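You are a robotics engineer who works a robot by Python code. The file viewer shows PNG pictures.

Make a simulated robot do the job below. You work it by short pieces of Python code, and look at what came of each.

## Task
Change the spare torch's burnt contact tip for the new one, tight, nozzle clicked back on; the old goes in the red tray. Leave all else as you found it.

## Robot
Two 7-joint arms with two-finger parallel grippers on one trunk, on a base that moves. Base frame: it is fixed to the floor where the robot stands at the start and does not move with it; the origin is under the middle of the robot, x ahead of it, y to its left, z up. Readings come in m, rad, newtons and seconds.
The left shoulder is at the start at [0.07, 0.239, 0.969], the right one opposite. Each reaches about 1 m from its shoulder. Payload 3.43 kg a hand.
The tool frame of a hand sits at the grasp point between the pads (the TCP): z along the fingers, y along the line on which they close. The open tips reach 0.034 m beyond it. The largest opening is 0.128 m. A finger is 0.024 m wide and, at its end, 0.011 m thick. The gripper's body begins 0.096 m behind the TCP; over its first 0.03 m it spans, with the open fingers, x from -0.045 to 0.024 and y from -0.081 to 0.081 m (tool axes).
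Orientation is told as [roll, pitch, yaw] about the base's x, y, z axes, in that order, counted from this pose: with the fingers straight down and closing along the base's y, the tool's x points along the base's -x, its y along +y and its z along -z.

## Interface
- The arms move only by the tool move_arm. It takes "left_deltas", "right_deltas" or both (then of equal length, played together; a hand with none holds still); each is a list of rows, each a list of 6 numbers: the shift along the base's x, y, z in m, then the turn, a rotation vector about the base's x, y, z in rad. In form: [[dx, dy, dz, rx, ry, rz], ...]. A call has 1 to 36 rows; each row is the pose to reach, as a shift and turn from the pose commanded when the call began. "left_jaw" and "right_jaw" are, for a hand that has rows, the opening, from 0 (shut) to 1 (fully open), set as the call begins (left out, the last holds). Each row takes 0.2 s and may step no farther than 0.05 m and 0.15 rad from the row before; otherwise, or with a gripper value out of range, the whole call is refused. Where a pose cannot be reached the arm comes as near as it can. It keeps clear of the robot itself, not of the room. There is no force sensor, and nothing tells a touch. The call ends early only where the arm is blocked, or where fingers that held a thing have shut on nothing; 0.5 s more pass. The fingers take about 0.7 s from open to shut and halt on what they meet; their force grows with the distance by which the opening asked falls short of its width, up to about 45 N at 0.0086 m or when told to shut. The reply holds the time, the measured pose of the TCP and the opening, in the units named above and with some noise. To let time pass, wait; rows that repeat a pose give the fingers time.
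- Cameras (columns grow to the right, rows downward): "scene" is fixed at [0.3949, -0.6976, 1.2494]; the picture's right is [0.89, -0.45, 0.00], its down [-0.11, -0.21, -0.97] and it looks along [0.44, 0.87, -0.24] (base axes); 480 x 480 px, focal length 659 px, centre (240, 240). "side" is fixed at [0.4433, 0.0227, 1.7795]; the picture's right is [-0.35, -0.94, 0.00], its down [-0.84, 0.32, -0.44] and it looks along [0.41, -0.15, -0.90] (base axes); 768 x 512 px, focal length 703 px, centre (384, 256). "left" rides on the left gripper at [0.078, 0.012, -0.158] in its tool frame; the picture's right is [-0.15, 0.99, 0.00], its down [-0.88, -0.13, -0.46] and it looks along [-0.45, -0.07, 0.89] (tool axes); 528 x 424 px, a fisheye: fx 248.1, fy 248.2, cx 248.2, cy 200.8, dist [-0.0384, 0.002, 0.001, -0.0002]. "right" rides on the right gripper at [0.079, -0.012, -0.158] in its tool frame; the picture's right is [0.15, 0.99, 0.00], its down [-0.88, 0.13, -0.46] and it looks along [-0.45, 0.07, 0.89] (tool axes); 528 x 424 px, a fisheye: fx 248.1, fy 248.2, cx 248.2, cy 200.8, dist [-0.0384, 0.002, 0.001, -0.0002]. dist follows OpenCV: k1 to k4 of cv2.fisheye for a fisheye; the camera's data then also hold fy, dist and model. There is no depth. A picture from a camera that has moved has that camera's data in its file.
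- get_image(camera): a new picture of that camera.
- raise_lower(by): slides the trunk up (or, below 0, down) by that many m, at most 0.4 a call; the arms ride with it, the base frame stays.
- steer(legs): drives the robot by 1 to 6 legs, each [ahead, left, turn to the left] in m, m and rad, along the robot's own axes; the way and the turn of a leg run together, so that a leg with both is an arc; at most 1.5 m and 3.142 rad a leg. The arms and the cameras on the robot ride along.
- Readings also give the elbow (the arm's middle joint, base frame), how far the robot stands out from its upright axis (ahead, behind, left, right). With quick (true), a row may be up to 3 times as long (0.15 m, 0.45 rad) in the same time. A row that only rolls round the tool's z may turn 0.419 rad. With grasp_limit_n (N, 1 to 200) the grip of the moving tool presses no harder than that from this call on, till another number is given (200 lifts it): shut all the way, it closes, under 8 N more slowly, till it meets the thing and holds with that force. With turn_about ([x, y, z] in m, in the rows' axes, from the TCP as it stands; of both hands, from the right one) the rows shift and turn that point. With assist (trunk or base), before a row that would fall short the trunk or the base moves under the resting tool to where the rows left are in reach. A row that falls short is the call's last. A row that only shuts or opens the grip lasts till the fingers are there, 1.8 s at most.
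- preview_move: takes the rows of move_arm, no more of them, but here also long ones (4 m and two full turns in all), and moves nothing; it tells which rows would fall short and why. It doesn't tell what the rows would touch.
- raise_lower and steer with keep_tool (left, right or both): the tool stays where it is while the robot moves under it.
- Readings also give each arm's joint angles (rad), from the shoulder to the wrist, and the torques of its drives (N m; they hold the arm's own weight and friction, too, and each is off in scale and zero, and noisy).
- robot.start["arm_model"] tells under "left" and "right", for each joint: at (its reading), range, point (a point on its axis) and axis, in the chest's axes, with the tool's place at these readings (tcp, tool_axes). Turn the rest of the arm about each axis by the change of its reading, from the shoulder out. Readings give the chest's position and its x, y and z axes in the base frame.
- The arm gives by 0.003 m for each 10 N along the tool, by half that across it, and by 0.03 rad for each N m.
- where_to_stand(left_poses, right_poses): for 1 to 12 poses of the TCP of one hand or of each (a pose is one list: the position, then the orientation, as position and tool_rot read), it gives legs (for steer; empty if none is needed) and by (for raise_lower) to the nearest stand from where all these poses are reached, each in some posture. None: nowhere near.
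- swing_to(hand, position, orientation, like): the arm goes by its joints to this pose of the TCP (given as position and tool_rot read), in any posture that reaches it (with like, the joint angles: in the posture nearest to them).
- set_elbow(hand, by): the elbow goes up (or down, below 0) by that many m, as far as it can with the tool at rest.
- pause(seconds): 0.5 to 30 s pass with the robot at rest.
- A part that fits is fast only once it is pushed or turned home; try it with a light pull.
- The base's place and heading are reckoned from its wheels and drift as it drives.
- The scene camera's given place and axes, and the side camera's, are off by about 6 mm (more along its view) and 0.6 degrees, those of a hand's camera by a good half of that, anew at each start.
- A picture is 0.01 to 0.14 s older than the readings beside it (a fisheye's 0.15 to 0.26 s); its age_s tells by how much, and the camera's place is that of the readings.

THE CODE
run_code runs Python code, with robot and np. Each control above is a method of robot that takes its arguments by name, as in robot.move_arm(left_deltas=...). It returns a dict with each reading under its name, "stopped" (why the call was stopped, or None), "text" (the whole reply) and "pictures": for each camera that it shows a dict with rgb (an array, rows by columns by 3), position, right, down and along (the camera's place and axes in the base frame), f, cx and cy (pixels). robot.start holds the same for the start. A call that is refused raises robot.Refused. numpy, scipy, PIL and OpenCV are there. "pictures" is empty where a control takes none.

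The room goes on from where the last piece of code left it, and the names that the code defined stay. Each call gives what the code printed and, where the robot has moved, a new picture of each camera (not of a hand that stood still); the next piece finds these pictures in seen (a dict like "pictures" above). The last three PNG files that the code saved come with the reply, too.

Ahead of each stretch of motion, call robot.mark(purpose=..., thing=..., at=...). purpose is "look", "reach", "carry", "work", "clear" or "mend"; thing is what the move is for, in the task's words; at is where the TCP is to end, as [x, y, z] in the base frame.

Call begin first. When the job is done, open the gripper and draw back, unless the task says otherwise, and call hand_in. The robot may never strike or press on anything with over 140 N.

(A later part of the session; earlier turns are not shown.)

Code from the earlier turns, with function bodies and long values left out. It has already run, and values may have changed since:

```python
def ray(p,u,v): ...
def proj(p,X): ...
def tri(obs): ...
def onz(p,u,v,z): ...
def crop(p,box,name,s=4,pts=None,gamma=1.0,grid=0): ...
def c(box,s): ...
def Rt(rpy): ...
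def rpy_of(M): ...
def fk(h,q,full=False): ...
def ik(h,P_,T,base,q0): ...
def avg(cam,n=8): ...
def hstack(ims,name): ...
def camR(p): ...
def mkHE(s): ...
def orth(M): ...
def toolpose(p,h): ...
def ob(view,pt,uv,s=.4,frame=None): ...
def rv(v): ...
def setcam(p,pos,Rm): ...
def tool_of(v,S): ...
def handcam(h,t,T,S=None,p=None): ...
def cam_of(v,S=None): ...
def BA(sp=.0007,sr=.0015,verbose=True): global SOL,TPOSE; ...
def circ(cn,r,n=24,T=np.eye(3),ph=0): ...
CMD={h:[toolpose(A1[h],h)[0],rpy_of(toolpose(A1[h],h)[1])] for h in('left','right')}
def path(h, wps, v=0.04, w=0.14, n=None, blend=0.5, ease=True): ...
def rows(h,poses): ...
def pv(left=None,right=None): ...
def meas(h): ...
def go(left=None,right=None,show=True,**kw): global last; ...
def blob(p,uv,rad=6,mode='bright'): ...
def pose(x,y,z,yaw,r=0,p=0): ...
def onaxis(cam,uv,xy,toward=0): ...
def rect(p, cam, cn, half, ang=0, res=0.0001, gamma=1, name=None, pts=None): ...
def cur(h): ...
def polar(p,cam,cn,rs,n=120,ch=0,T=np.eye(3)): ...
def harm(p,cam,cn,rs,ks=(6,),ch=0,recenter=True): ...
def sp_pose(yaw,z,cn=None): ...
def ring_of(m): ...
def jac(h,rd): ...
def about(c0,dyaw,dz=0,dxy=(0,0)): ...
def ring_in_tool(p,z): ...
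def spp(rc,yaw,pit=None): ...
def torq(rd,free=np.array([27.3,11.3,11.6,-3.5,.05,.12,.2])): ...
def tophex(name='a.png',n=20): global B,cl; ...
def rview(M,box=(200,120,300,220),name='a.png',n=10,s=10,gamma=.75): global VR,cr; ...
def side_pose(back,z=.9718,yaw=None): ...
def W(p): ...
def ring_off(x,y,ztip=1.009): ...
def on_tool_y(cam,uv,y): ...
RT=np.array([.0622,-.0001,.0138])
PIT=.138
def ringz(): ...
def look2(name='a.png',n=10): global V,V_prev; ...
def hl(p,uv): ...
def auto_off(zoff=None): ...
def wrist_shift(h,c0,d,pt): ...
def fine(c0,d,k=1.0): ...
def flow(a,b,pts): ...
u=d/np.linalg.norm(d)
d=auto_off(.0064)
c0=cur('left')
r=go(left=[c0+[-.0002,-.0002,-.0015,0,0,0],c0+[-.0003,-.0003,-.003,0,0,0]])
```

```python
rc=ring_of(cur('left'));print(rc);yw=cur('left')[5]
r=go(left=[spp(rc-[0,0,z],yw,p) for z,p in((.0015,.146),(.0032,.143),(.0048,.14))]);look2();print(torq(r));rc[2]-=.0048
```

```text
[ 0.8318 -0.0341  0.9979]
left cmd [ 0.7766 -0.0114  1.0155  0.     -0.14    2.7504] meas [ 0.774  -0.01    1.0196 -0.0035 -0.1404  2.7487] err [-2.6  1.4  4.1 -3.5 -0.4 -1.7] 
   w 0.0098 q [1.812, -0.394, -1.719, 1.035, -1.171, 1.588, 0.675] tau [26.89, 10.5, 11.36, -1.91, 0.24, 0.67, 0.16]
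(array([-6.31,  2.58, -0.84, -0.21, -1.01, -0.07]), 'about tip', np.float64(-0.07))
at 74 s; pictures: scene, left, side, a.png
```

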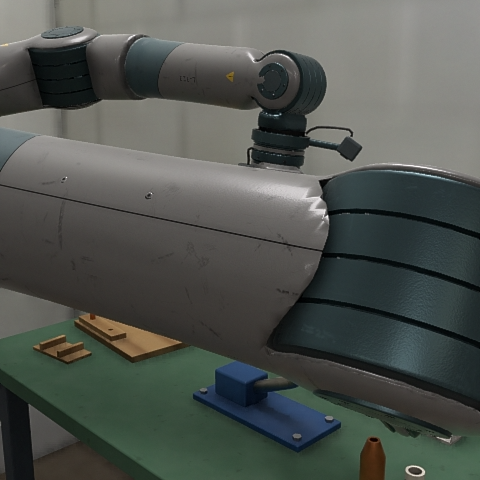

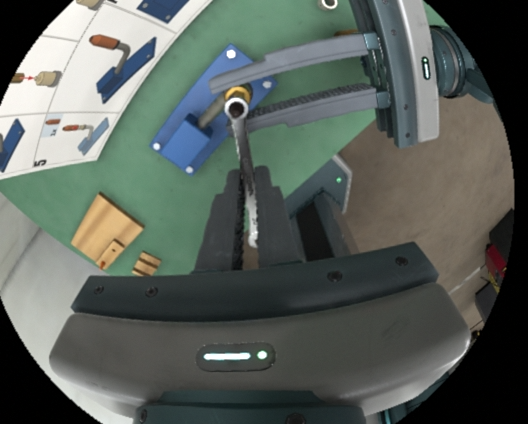

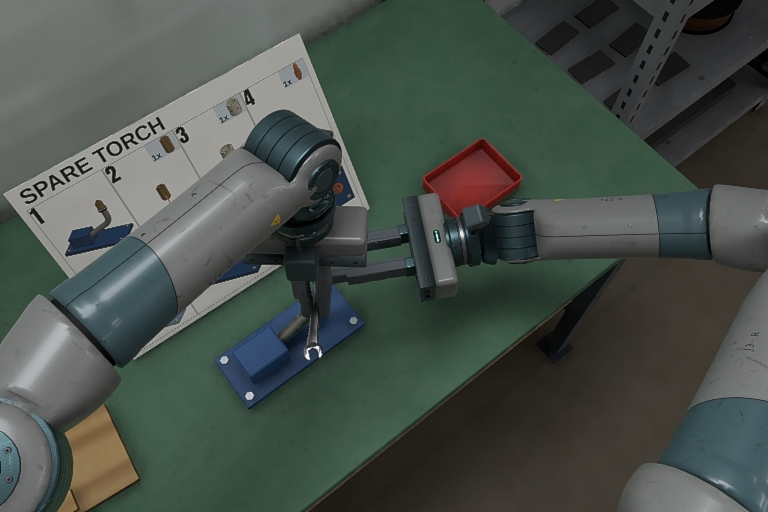

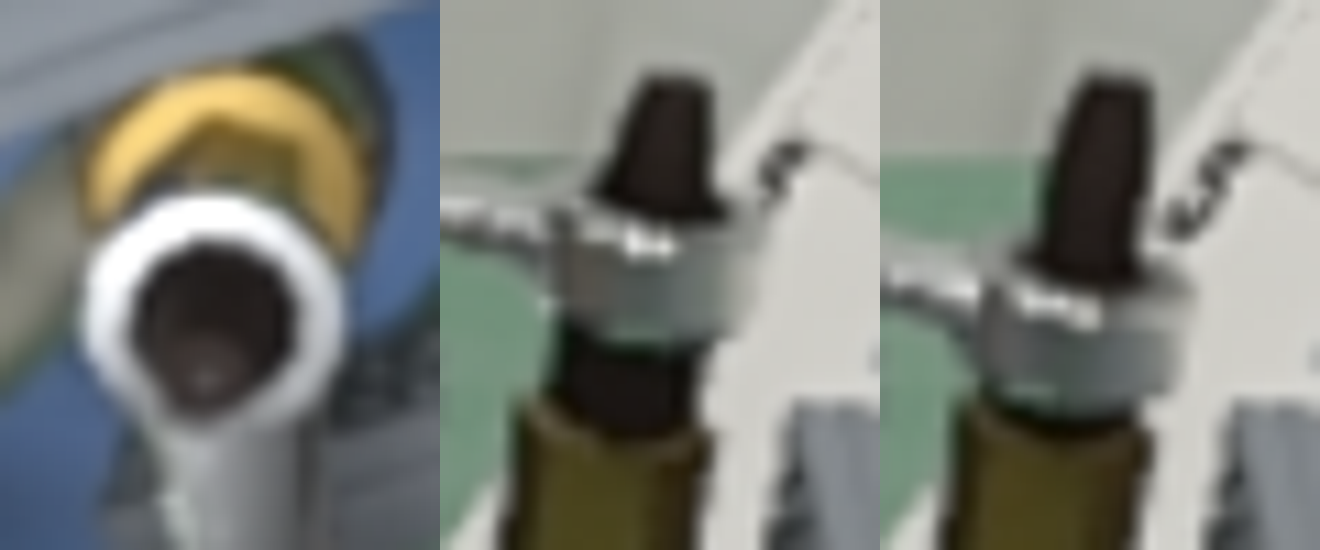

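```python
def tq(rd,free=(.12,.38,.2)):
    J,p,T_=jac('left',rd);a=T_@RT;A=np.zeros((3,3))
    for i in range(3):
        v=J[:3,4+i]+np.cross(J[3:,4+i],a);A[i]=[v[0],v[1],J[5,4+i]]
    w=np.linalg.solve(A,np.array(rd['left_joint torques'][4:])-free);print('yaw cmd %.1f meas %.1f  F %.1f %.1f  Mz %.2f'%(np.degrees(rd['left_cmd'][5]),np.degrees(rd['left_m'][5]),*w));return w
tq(r)
robot.mark(purpose='mend',thing='tip holder',at=spp(rc,np.radians(134))[:3].tolist())
r=go(left=[spp(rc,np.radians(a)) for a in(154,149,144,141)]);tq(r);look2()
```

```text
yaw cmd 157.6 meas 157.5  F -1.0 0.7  Mz -0.06
left cmd [ 0.7853  0.0034  1.0154  0.     -0.138   2.4609] meas [ 0.7843  0.0041  1.0189  0.0017 -0.1347  2.4611] err [-1.   0.6  3.5  1.7  3.3  0.2] 
   w 0.0098 q [1.803, -0.377, -1.712, 1.044, -1.22, 1.609, 0.384] tau [28.12, 11.46, 10.48, -2.3, -0.27, 1.45, 0.24]
yaw cmd 141.0 meas 141.0  F -0.7 4.4  Mz -0.15
at 76 s; pictures: scene, left, side, a.png
```

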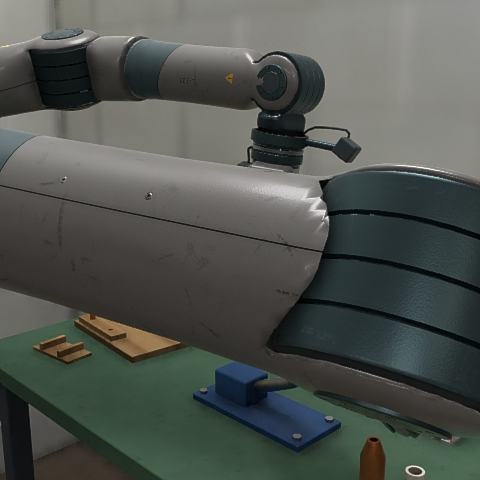

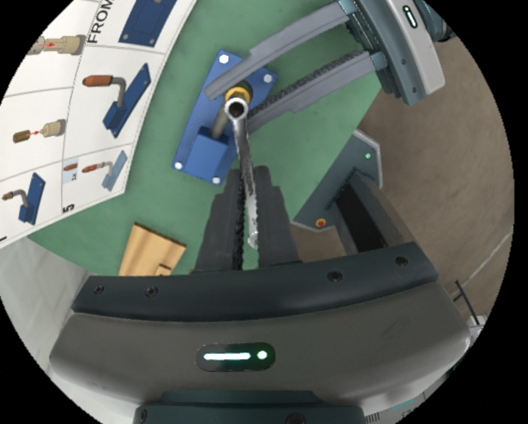

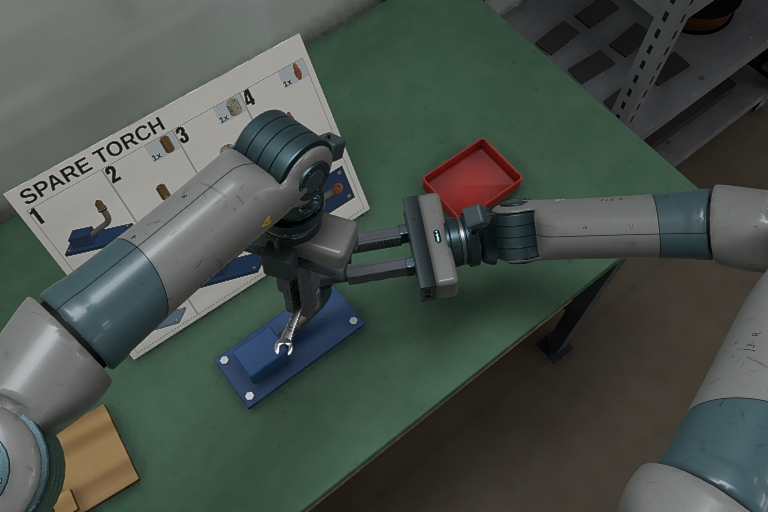

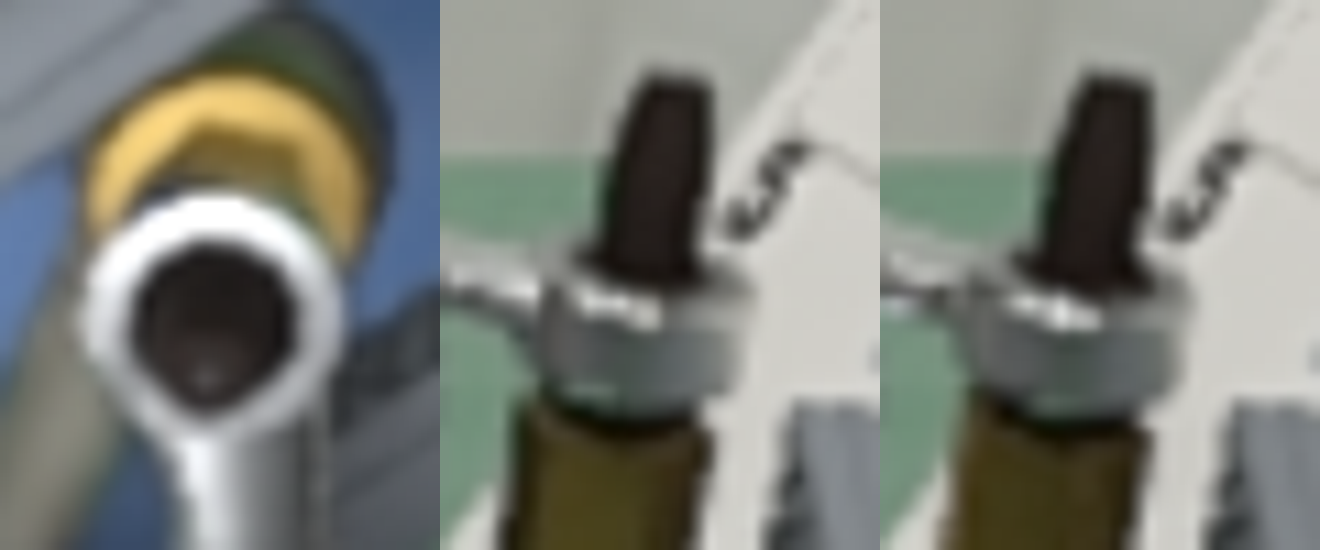

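```python
for a in(136,132,129,126):
    a0=np.degrees(cur('left')[5])
    r=go(left=[spp(rc,np.radians(x)) for x in((a0+a)/2,a)],show=False);w=tq(r);print(r['left_joint torques'],r['left_gripper_width'])
    if w[2]<-.6:break
look2()
def holder_top(name='b.png'):
    p=avg('left',20);t,T=toolpose(p,'left');cl=handcam('left',t,T);rg=t+T@RT
    rect(p,cl,np.array([*rg[:2],rg[2]-.038]),(.014,.014),0,.00004,name=name)
holder_top()
```

```text
yaw cmd 136.0 meas 136.2  F 0.5 3.6  Mz -0.20
[28.19, 12.0, 10.23, -2.64, -0.45, 1.11, 0.18] 0.0098
yaw cmd 132.0 meas 132.2  F 0.3 4.0  Mz -0.21
[27.7, 11.33, 9.56, -2.76, -0.46, 1.23, 0.17] 0.0098
yaw cmd 129.0 meas 129.6  F 1.6 5.4  Mz -0.48
[28.83, 13.16, 8.52, -2.75, -0.94, 1.37, 0.01] 0.0098
yaw cmd 126.0 meas 127.4  F 2.1 7.1  Mz -1.25
[30.23, 13.35, 8.89, -3.66, -1.34, 1.7, -0.66] 0.0099
at 79 s; pictures: scene, left, side, a.png, b.png
```

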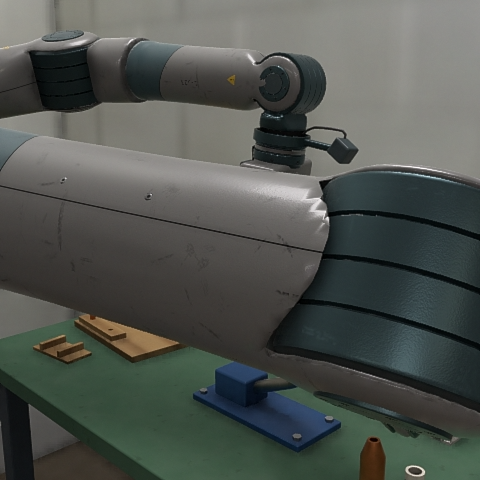

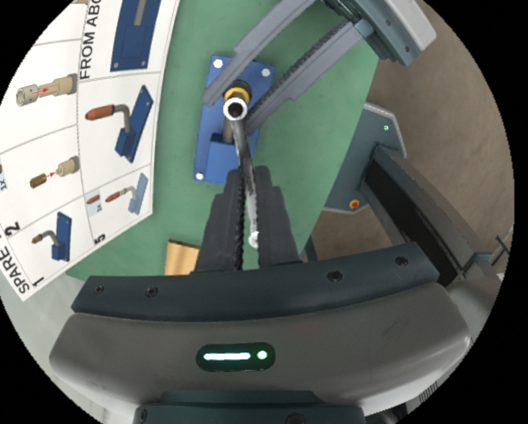

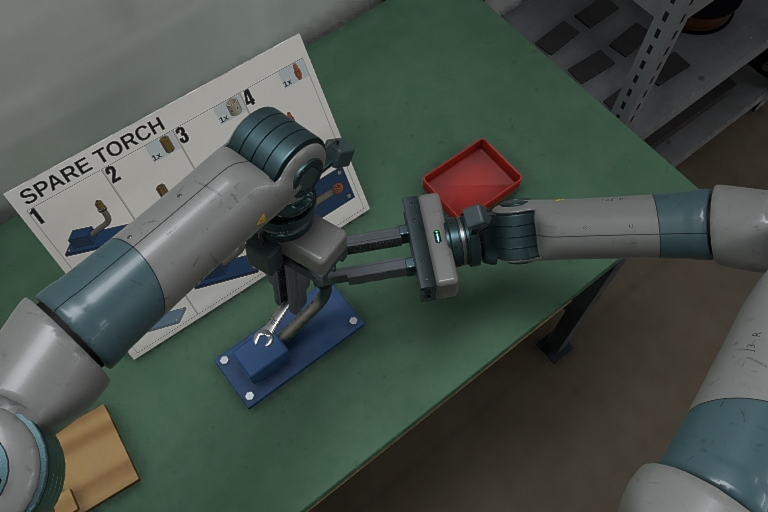

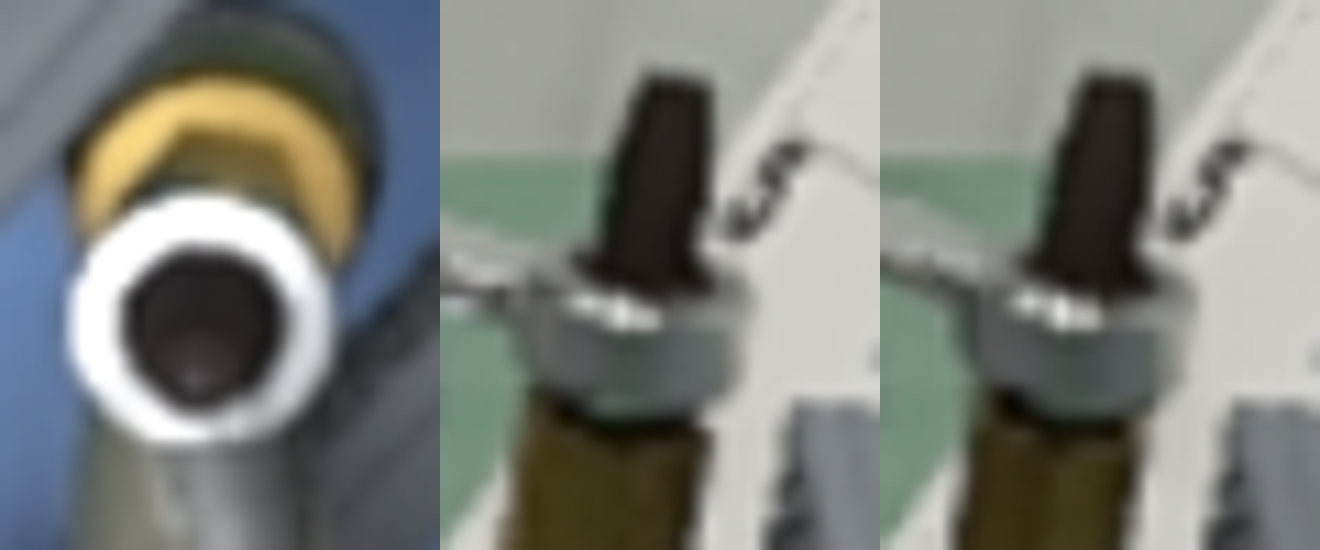

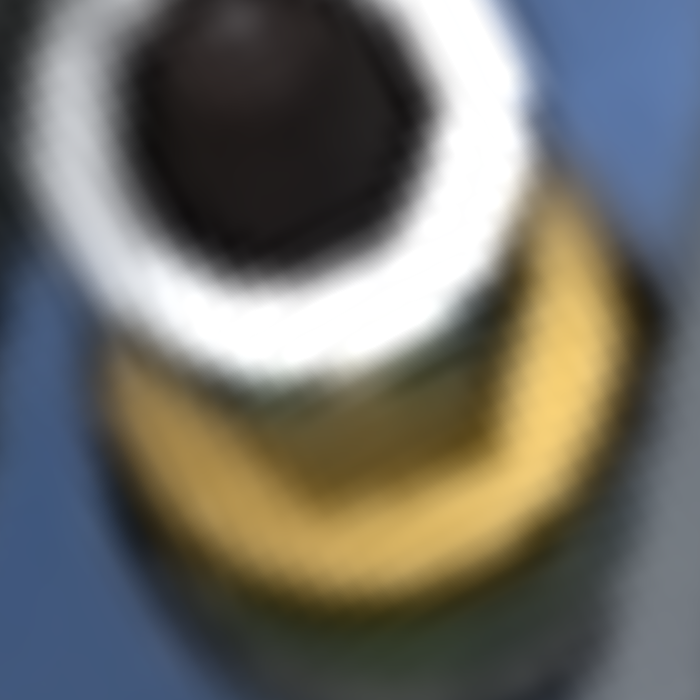

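```python
robot.mark(purpose='work',thing='burnt contact tip',at=spp(rc,np.radians(165))[:3].tolist())
cR=cur('right')
r=go(left=[spp(rc,np.radians(a)) for a in(130,134,138,142)],right=[cR]*4,right_jaw=0);tq(r)
for a in(147,151,155):
    a0=np.degrees(cur('left')[5])
    r=go(left=[spp(rc,np.radians(x)) for x in((a0+a)/2,a)],show=False);w=tq(r);print(r['left_joint torques'],r['left_joint angles'],r['right_gripper_width'],r['right_joint torques'])
    if w[2]>1.6 or r['right_gripper_width']>.0132:break
look2();holder_top()
```

```text
left cmd [ 0.7846  0.0026  1.0154  0.     -0.138   2.4784] meas [ 0.7831  0.0046  1.0173  0.0015 -0.135   2.4715] err [-1.6  2.   1.9  1.5  3.  -6.9] 
   w 0.0098 q [1.799, -0.379, -1.71, 1.042, -1.222, 1.609, 0.393] tau [26.81, 10.7, 10.27, -2.98, -0.18, 0.77, 0.43]
right cmd [ 0.8263 -0.0529  0.9748  0.      1.5208 -1.7715] meas [ 0.8264 -0.0533  0.9755 -0.0378  1.5225 -1.8088] err [  0.1  -0.5   0.7 -37.8   1.7 -37.3] 
   w 0.0122 q [1.497, 1.403, -2.072, 1.937, 0.527, 0.63, -2.473] tau [12.26, 0.87, 6.96, 1.79, 0.08, 0.61, -0.18]
yaw cmd 142.0 meas 141.6  F 0.3 2.0  Mz 0.12
yaw cmd 147.0 meas 146.6  F 0.4 -2.0  Mz 0.46
[27.29, 9.4, 11.09, -2.43, 0.31, -0.13, 0.57] [1.803, -0.382, -1.712, 1.042, -1.21, 1.604, 0.482] 0.0121 [11.94, 0.64, 7.19, 2.13, 0.07, 0.59, -0.14]
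yaw cmd 151.0 meas 150.0  F 0.9 -1.0  Mz 0.46
[27.2, 9.66, 11.04, -2.9, 0.09, 0.02, 0.63] [1.803, -0.386, -1.712, 1.04, -1.197, 1.6, 0.545] 0.0121 [12.04, 0.44, 7.01, 1.92, 0.04, 0.77, -0.12]
yaw cmd 155.0 meas 154.7  F -0.8 -0.1  Mz 0.43
[28.66, 9.3, 12.15, -2.37, 0.35, 0.43, 0.6] [1.805, -0.391, -1.714, 1.038, -1.185, 1.595, 0.627] 0.0121 [11.25, 1.57, 6.93, 1.59, 0.09, 0.53, -0.17]
at 83 s; pictures: scene, right, left, side, a.png, b.png
```

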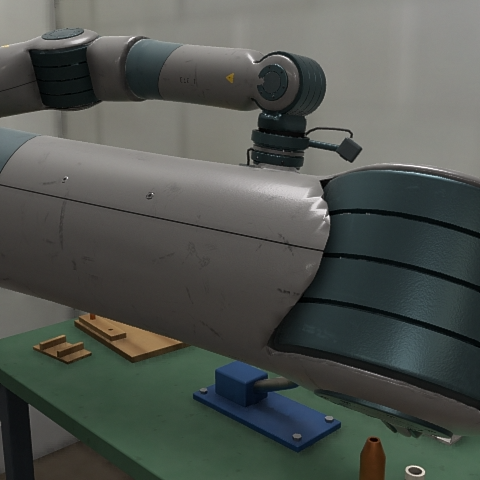

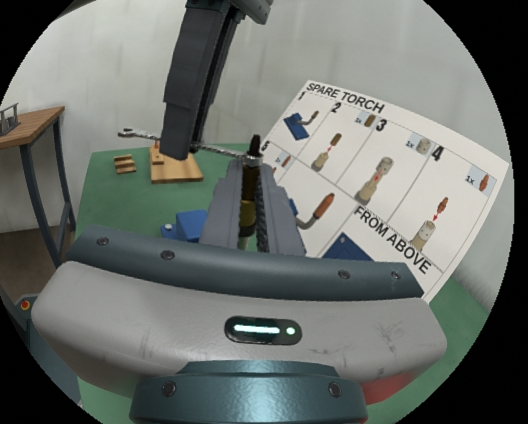

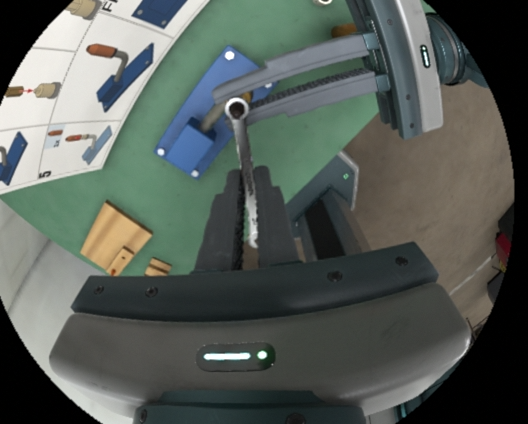

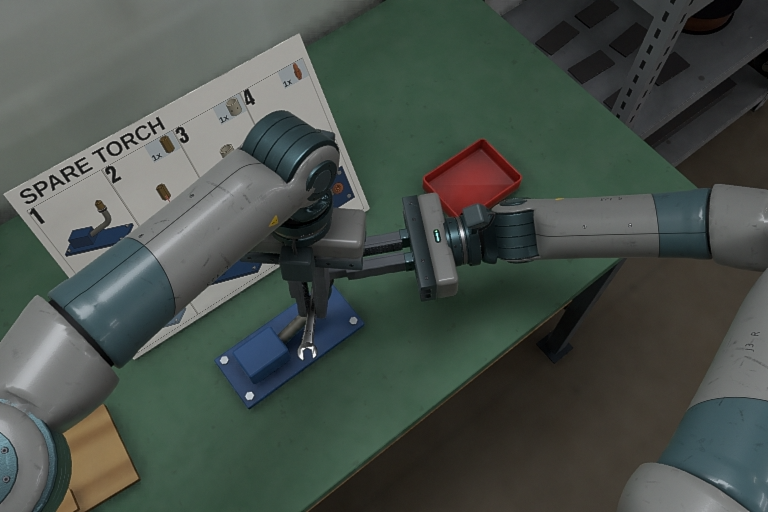

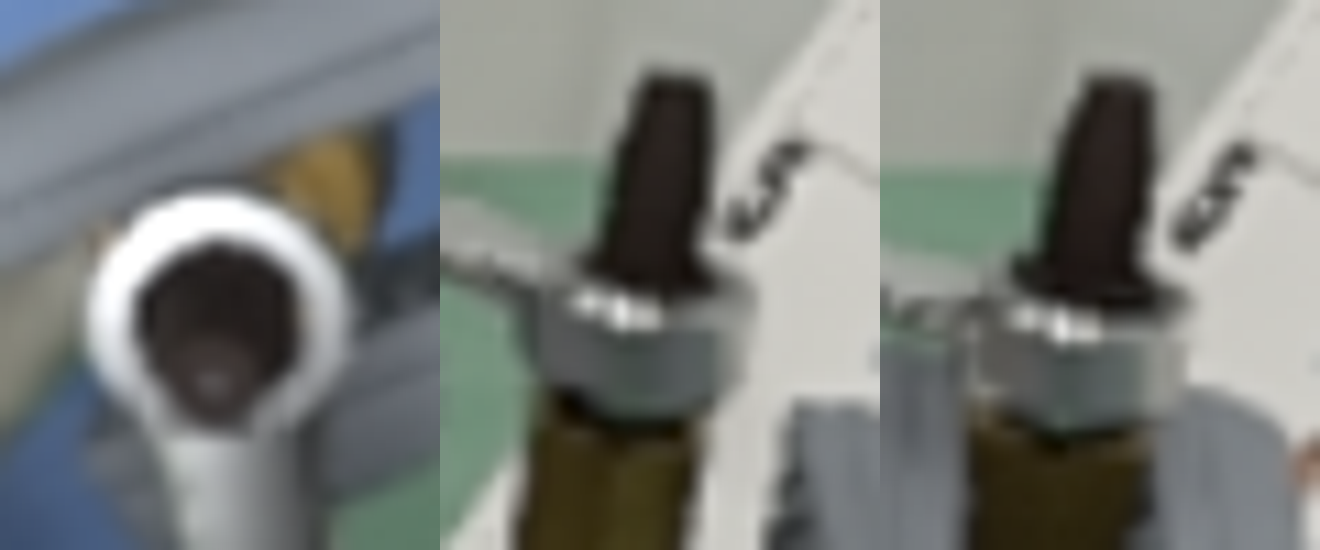

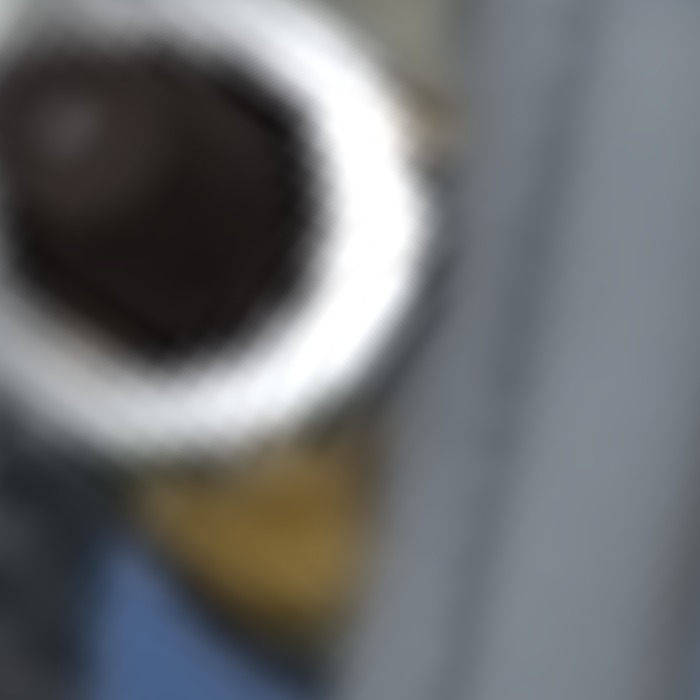

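```python
pv(left=[spp(rc,np.radians(a)) for a in range(160,206,5)])
r=go(left=[spp(rc+[0,0,.0005],np.radians(a)) for a in(159,165,171,176)]);tq(r);print(r['right_gripper_width']);look2()
```

```text
left hand would fall short: row 5, 6, 7, 8, 9, 10 (row 5: joint 2 at its end (1 is at the shoulder); short by 0.008 m and 0.07 rad; no clear posture reaches the last pose from here; it does with the base -0.071 m ahead and -0.071 to the left; it does with the tool turned by [-0.087, -0.244, 0.017] rad about the base axes; with assist the robot looks for a place from which the rows are in reach)
left cmd [ 0.7722 -0.03    1.0159  0.     -0.138   3.0718] meas [ 0.7717 -0.0258  1.0186  0.0015 -0.1416  3.0133] err [ -0.5   4.2   2.8   1.5  -3.6 -58.5] 
   w 0.0098 q [1.691, -0.403, -1.538, 1.021, -1.351, 1.693, 0.979] tau [27.21, 9.81, 10.71, -1.5, -0.5, 0.79, 0.48]
yaw cmd 176.0 meas 172.6  F 1.4 2.6  Mz 0.11
0.0121
at 84 s; pictures: scene, left, side, a.png
```

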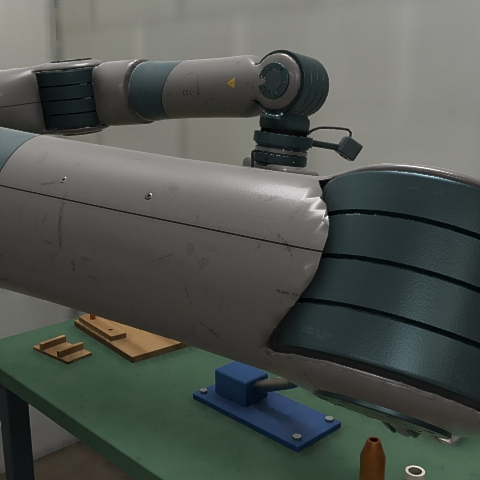

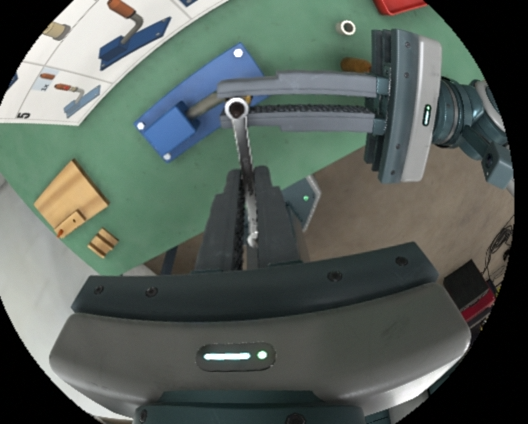

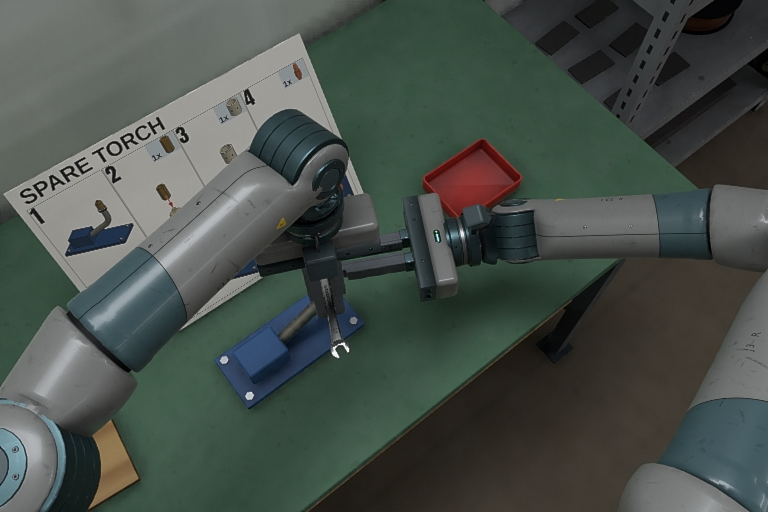

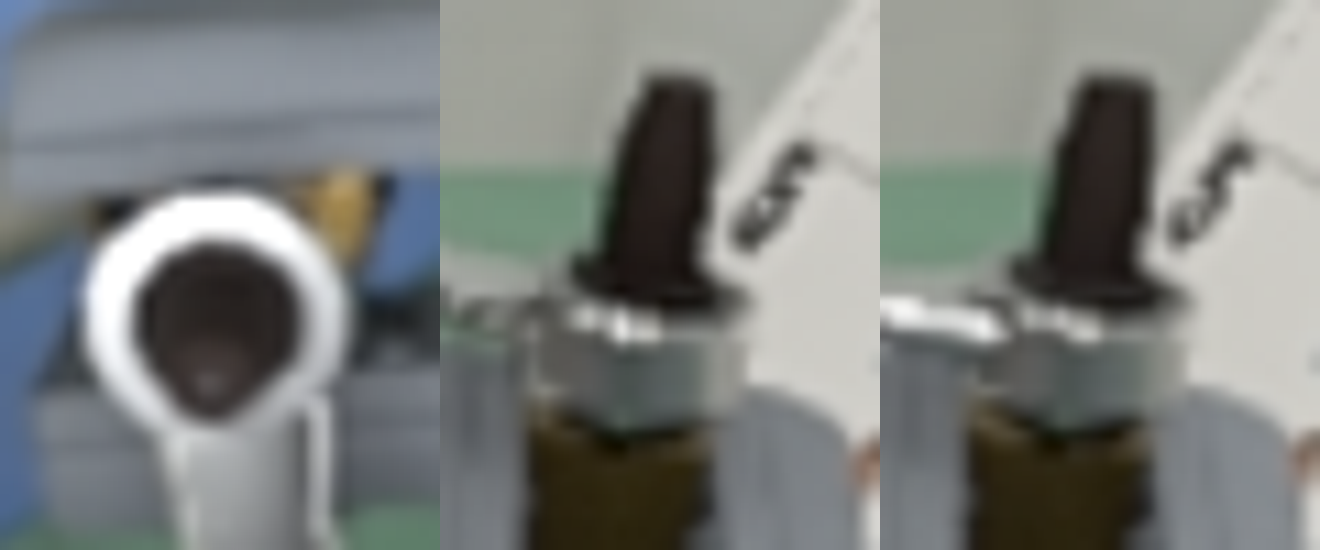

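```python
print(last['text'][-900:])
def spl(rc,yaw,lean,ld=np.radians(125)):
    om=lean*np.array([-np.sin(ld),np.cos(ld),0]);T=rv(om)@Rt([0,0,yaw])@rv([0,-PIT,0]);e=rpy_of(T);e[2]=yaw+(e[2]-yaw+np.pi)%(2*np.pi)-np.pi
    return np.r_[np.asarray(rc)-T@RT,e]
for ld in(110,130):
  for ln in(.04,.055):
    print(ld,ln,end=' ');pv(left=[spl(rc+[0,0,.001],np.radians(a),ln*min(1,(a-170)/15),np.radians(ld)) for a in range(175,211,5)])
```

```text
403, -1.538, 1.021, -1.351, 1.693, 0.979]
left_joint torques: [27.21, 9.81, 10.71, -1.5, -0.5, 0.79, 0.48]
left_elbow: [0.6182, 0.2568, 1.2361]
left hand out of reach, approached as far as the arm can: row 4 (row 4: joint 2 at its end (1 is at the shoulder); short by 0.006 m and 0.07 rad)
right_position: [0.826, -0.0529, 0.9742]
right_tool_rot: [-0.009, 1.522, -1.781]
right_gripper_width: 0.0121
right_joint angles: [1.497, 1.401, -2.072, 1.936, 0.525, 0.632, -2.47]
right_joint torques: [11.39, 1.39, 6.71, 1.71, -0.06, 0.65, -0.21]
right_elbow: [0.5791, -0.4941, 1.1655]
left joints allow a turn about the tool's z of: [3.84, -1.92]
trunk travel left (down, up): [-0.669, 0.271]
robot x, y, heading: [0.205, 0.0741, 0.327]
stands out: [0.612, 0.299, 0.314, 0.736]
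chest position: [0.2119, 0.0705, 1.1875]
chest axes: [[0.9465, 0.3226, -0.0033], [-0.3226, 0.9465, 0.0034], [0.0042, -0.0021, 1.0]]
110 0.04 left hand would fall short: row 7, 8 (row 7: joint 2 at its end (1 is at the shoulder); short by 0.005 m and 0.07 rad; no clear posture reaches the last pose from here; it does with the base 0.1 m ahead and 0.0 to the left; it does with the tool turned by [-0.087, -0.244, 0.035] rad about the base axes; with assist the robot looks for a place from which the rows are in reach)
110 0.055 every row is in reach
130 0.04 left hand would fall short: row 7, 8 (row 7: joint 2 at its end (1 is at the shoulder); short by 0.005 m and 0.052 rad; no clear posture reaches the last pose from here; it does with the base 0.1 m ahead and 0.0 to the left; it does with the tool turned by [-0.087, -0.244, 0.035] rad about the base axes; with assist the robot looks for a place from which the rows are in reach)
130 0.055 every row is in reach
at 84 s; pictures: scene, side
```

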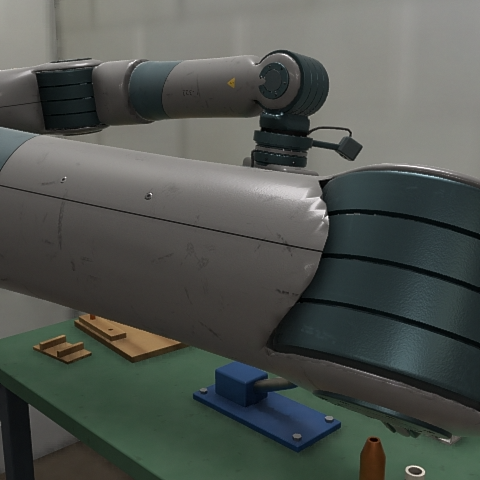

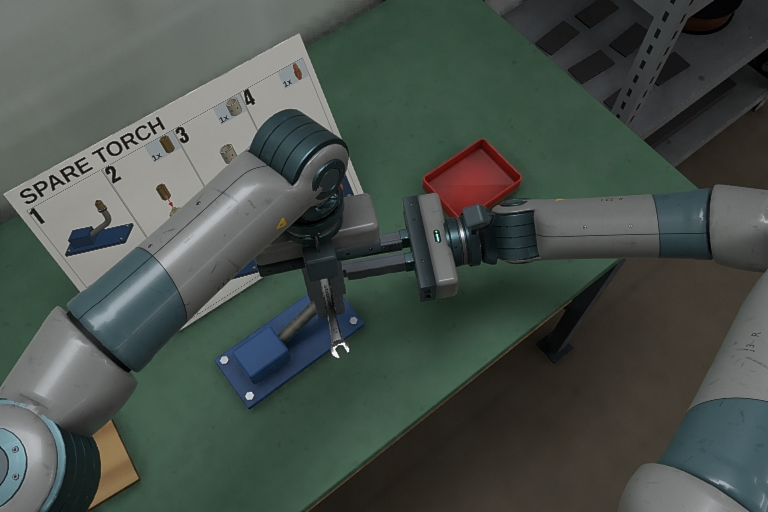

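```python
print(robot.preview_move(left_deltas=[[0]*6])['text'])
for dy in(.001,.002,.004): print(dy,robot.preview_move(left_deltas=[[0,-dy,0,0,0,0]])['text'][:130])
print(spp(rc+[0,0,.0005],np.radians(172.5)),last['left_m'],last['left_position'],np.degrees(last['left_tool_rot'][2]))
```

```text
every row is in reach
0.001 every row is in reach
0.002 every row is in reach
0.004 every row is in reach
[ 0.7726 -0.0264  1.0159  0.     -0.138   3.0107] [ 0.7717 -0.0258  1.0186  0.0015 -0.1416  3.0133] [0.7716, -0.0254, 1.0174] 172.57488789340397
at 84 s; pictures: scene, side
```

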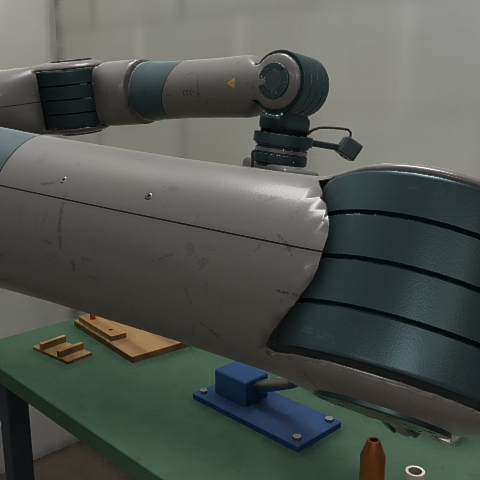

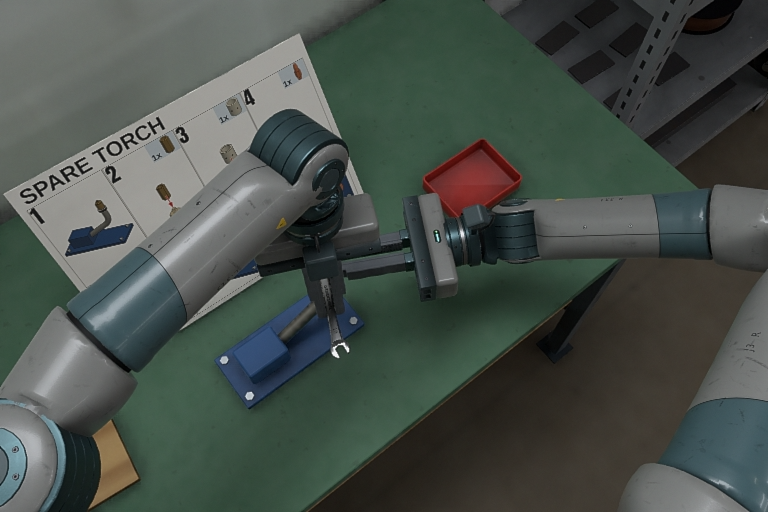

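```python
p=spp(rc+[0,0,.0005],np.radians(172.8));CMD['left']=[p[:3],p[3:]]
rc2=rc+[0,-.0004,.0012]
r=go(left=[spl(rc2,np.radians(a),l) for a,l in((175,.018),(181,.034),(187,.044),(192,.05),(196,.05))]);tq(r);print(r['right_gripper_width'],'short' in r['text']);look2()
```

```text
left cmd [ 0.7738 -0.0501  1.0156  0.0476 -0.1216  3.4147] meas [ 0.7719 -0.0499  1.0167  0.045  -0.1287  3.4133] err [-1.9  0.2  1.1 -2.7 -7.1 -1.4] 
   w 0.0098 q [1.688, -0.394, -1.532, 1.051, -1.34, 1.593, 1.398] tau [29.62, 10.74, 12.09, -2.1, -0.77, 0.35, 0.35]
yaw cmd 195.6 meas 195.6  F 3.1 1.5  Mz 0.12
0.0121 False
at 86 s; pictures: scene, left, side, a.png
```

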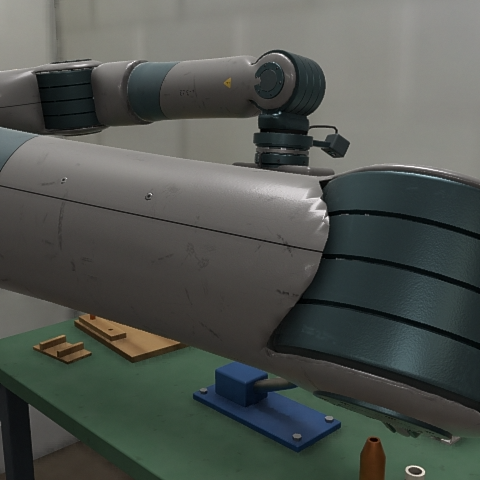

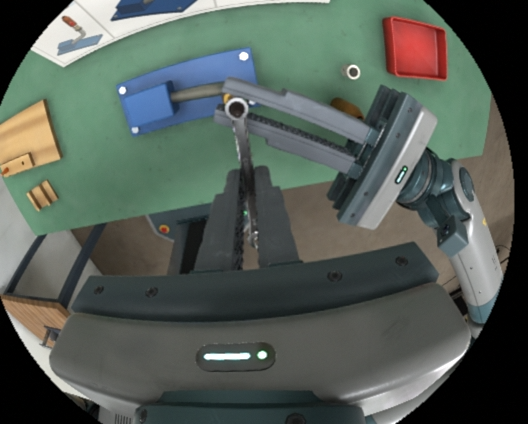

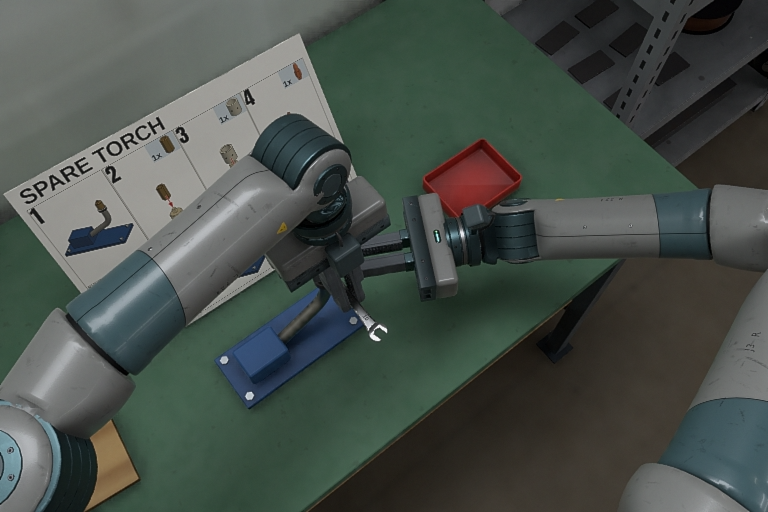

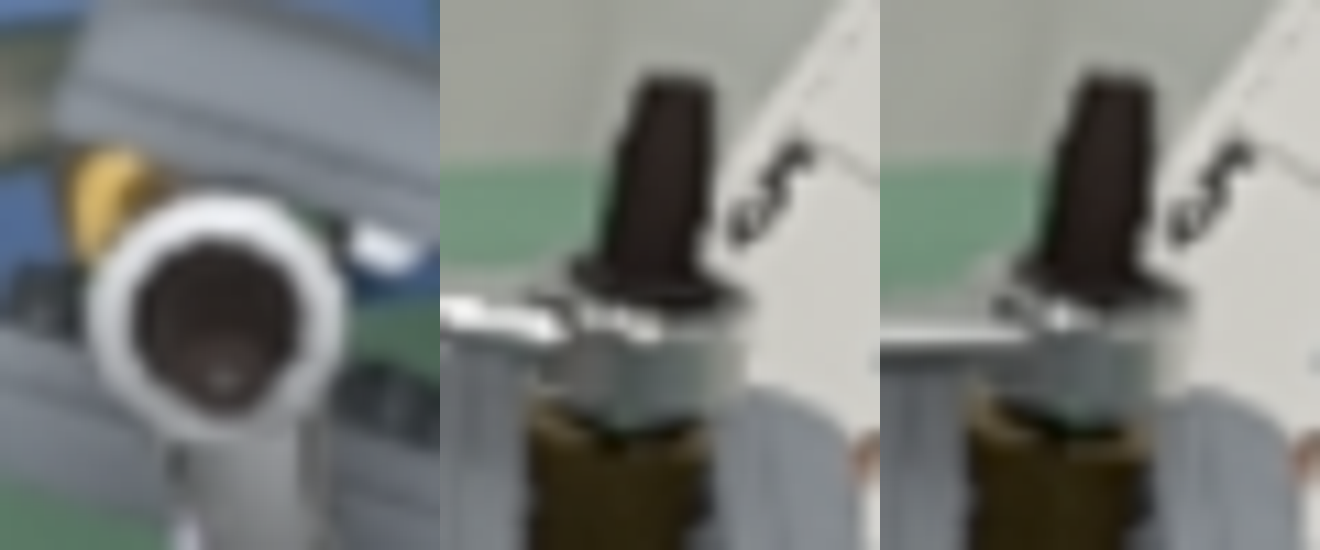

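```python
u_=np.array([np.cos(2.9),np.sin(2.9),0]);rc3=rc2+[-.0012,-.0003,0]
rws=[spl(rc3+[0,0,z]+b*u_,np.radians(a),.045) for z,b,a in((.002,0,192),(.007,0,190.5),(.014,0,190),(.023,0,189),(.030,.008,186),(.031,.022,182),(.031,.032,180))]
robot.mark(purpose='clear',thing='burnt contact tip',at=rws[-1][:3].tolist())
r=go(left=rws);print('short' in r['text'])
r=go(right=[cur('right')],right_jaw=.25)
tophex();look2('b.png')
```

```text
left cmd [ 0.7392 -0.0264  1.046   0.0371 -0.1121  3.137 ] meas [ 0.7373 -0.0233  1.0495  0.0387 -0.1171  3.1367] err [-2.   3.1  3.5  1.6 -5.  -0.3] 
   w 0.0098 q [1.728, -0.316, -1.482, 1.234, -1.321, 1.658, 1.241] tau [26.65, 7.35, 13.42, -0.96, 0.2, 0.24, 0.2]
False
right cmd [ 0.8263 -0.0529  0.9748  0.      1.5208 -1.7715] meas [ 0.828  -0.0547  0.974  -0.0202  1.5233 -1.7906] err [  1.7  -1.8  -0.8 -20.2   2.5 -19.1] 
   w 0.0319 q [1.497, 1.401, -2.072, 1.934, 0.524, 0.635, -2.468] tau [13.2, 0.9, 8.37, 0.76, 0.46, 0.81, -0.19]
hex (array([ 0.8293, -0.0343,  0.994 ]), np.float64(0.004868346895858566), {5: (np.float64(0.017), np.float64(56.4)), 6: (np.float64(0.207), np.float64(12.2)), 7: (np.float64(0.015), np.float64(2.3))})
at 88 s; pictures: scene, right, left, side, a.png, b.png
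```

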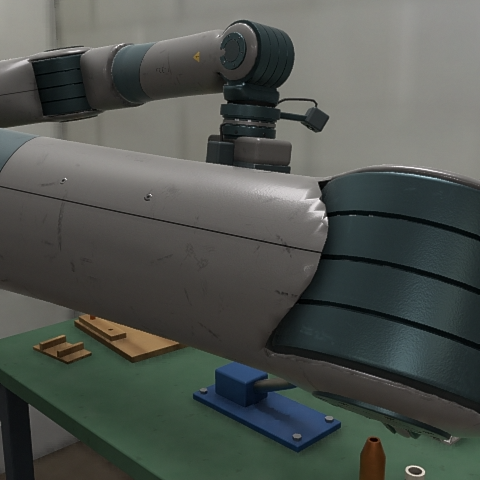

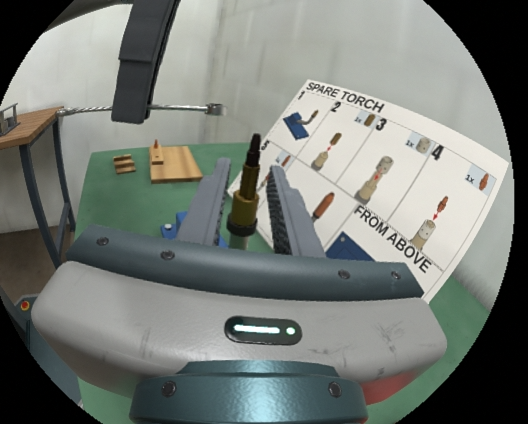

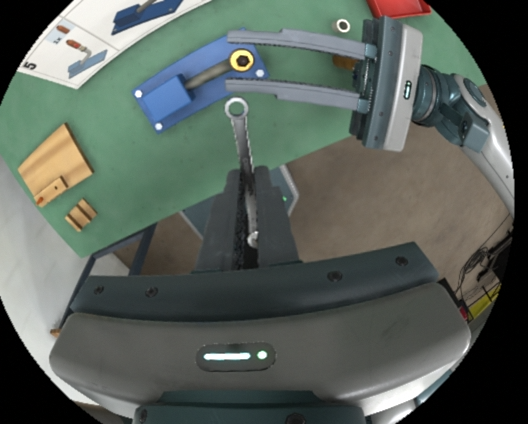

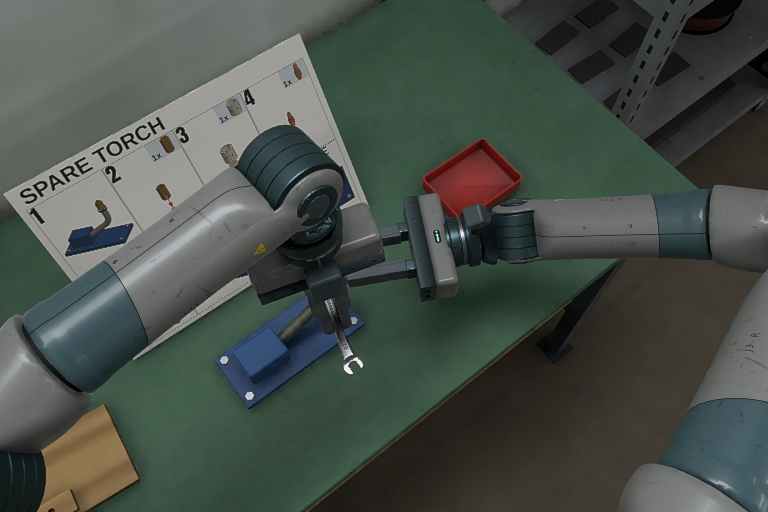

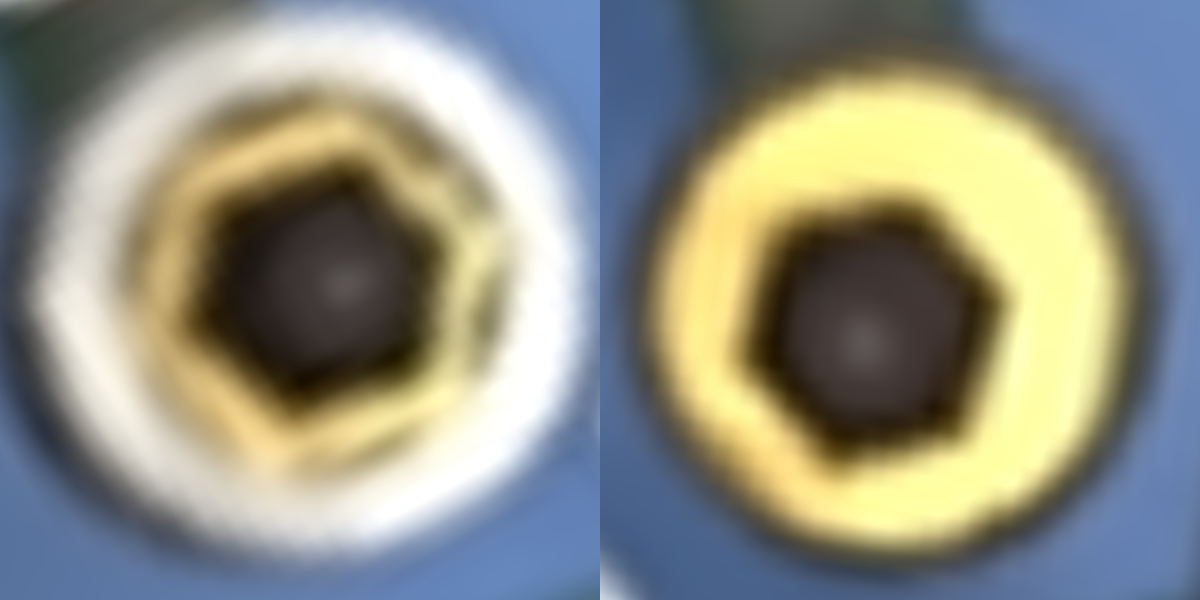

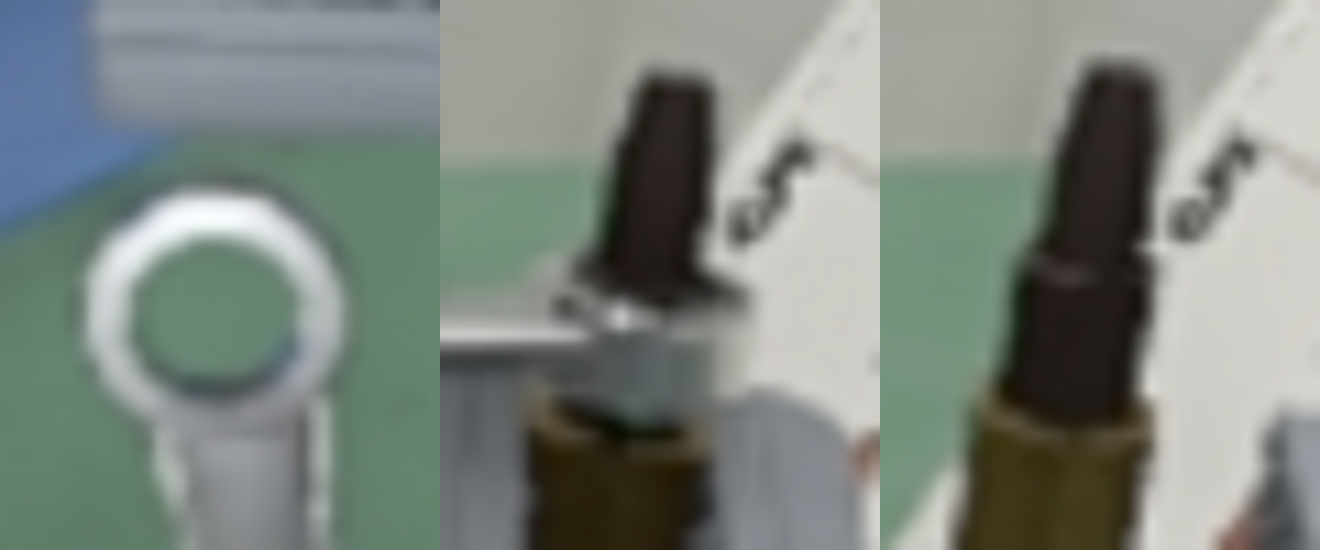

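```python
Bs={k:avg(k,20) for k in['right','left']}
crop(Bs['right'],(0,80,240,160),'a.png',5.5,gamma=.75)
cr=handcam('right',*toolpose(Bs['right'],'right'))
print('other table corner',onaxis(cr,(63,106),[.1,.6]))
o,d=ray(cr,63,106);print(o,d)
base=np.r_[last['chest position'],.3286]
for yaw in(.9,.3,-.5):
  for z in(.858,.92):
    q,e,el=ik('right',[.678,.461,z],Rt([0,0,yaw]),base,np.array([1.6,-.3,-1.9,1,-1.3,1.3,-2.]));print(yaw,z,q.round(2),round(e,3),el)
for P_ in([.42,.60,1.05],[.45,.66,1.05],[.40,.55,1.0]):
    q,e,el=ik('left',P_,Rt([0,-.1,2.9]),base,np.array([2.,.7,-1.8,2,-1.2,1.3,.7]));print(P_,q.round(2),round(e,3),el)
```

```text
other table corner [0.2433 0.6869 0.9185]
[ 0.7854 -0.2069  1.0567] [-0.5141  0.8477 -0.1311]
0.9 0.858 [ 1.6  -0.28 -1.92  1.12 -1.38  1.27 -2.35] 0.0 [0.6857 0.1366 1.189 ]
0.9 0.92 [ 1.69 -0.26 -1.85  1.15 -1.33  1.34 -2.34] 0.0 [0.6883 0.1304 1.2265]
0.3 0.858 [ 1.62 -0.29 -1.95  1.12 -1.35  1.24 -1.75] 0.0 [0.684  0.1385 1.1955]
0.3 0.92 [ 1.71 -0.27 -1.89  1.15 -1.29  1.31 -1.75] 0.0 [0.6858 0.1323 1.2349]
-0.5 0.858 [ 1.65 -0.3  -2.01  1.12 -1.27  1.19 -0.97] 0.0 [0.6797 0.1429 1.2088]
-0.5 0.92 [ 1.76 -0.29 -1.97  1.15 -1.2   1.25 -0.97] 0.0 [0.6794 0.1366 1.2517]
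[0.42, 0.6, 1.05] [ 2.09  1.42 -1.82  2.3  -1.3   1.81  0.32] 0.0 [0.1448 0.7436 1.2279]
[0.45, 0.66, 1.05] [ 2.07  1.4  -1.85  2.1  -1.37  1.82  0.13] 0.0 [0.1517 0.7443 1.2291]
[0.4, 0.55, 1.0] [ 2.02  1.41 -1.88  2.48 -1.38  1.69  0.49] 0.0 [0.1509 0.7449 1.2211]
at 88 s; pictures: a.png
```

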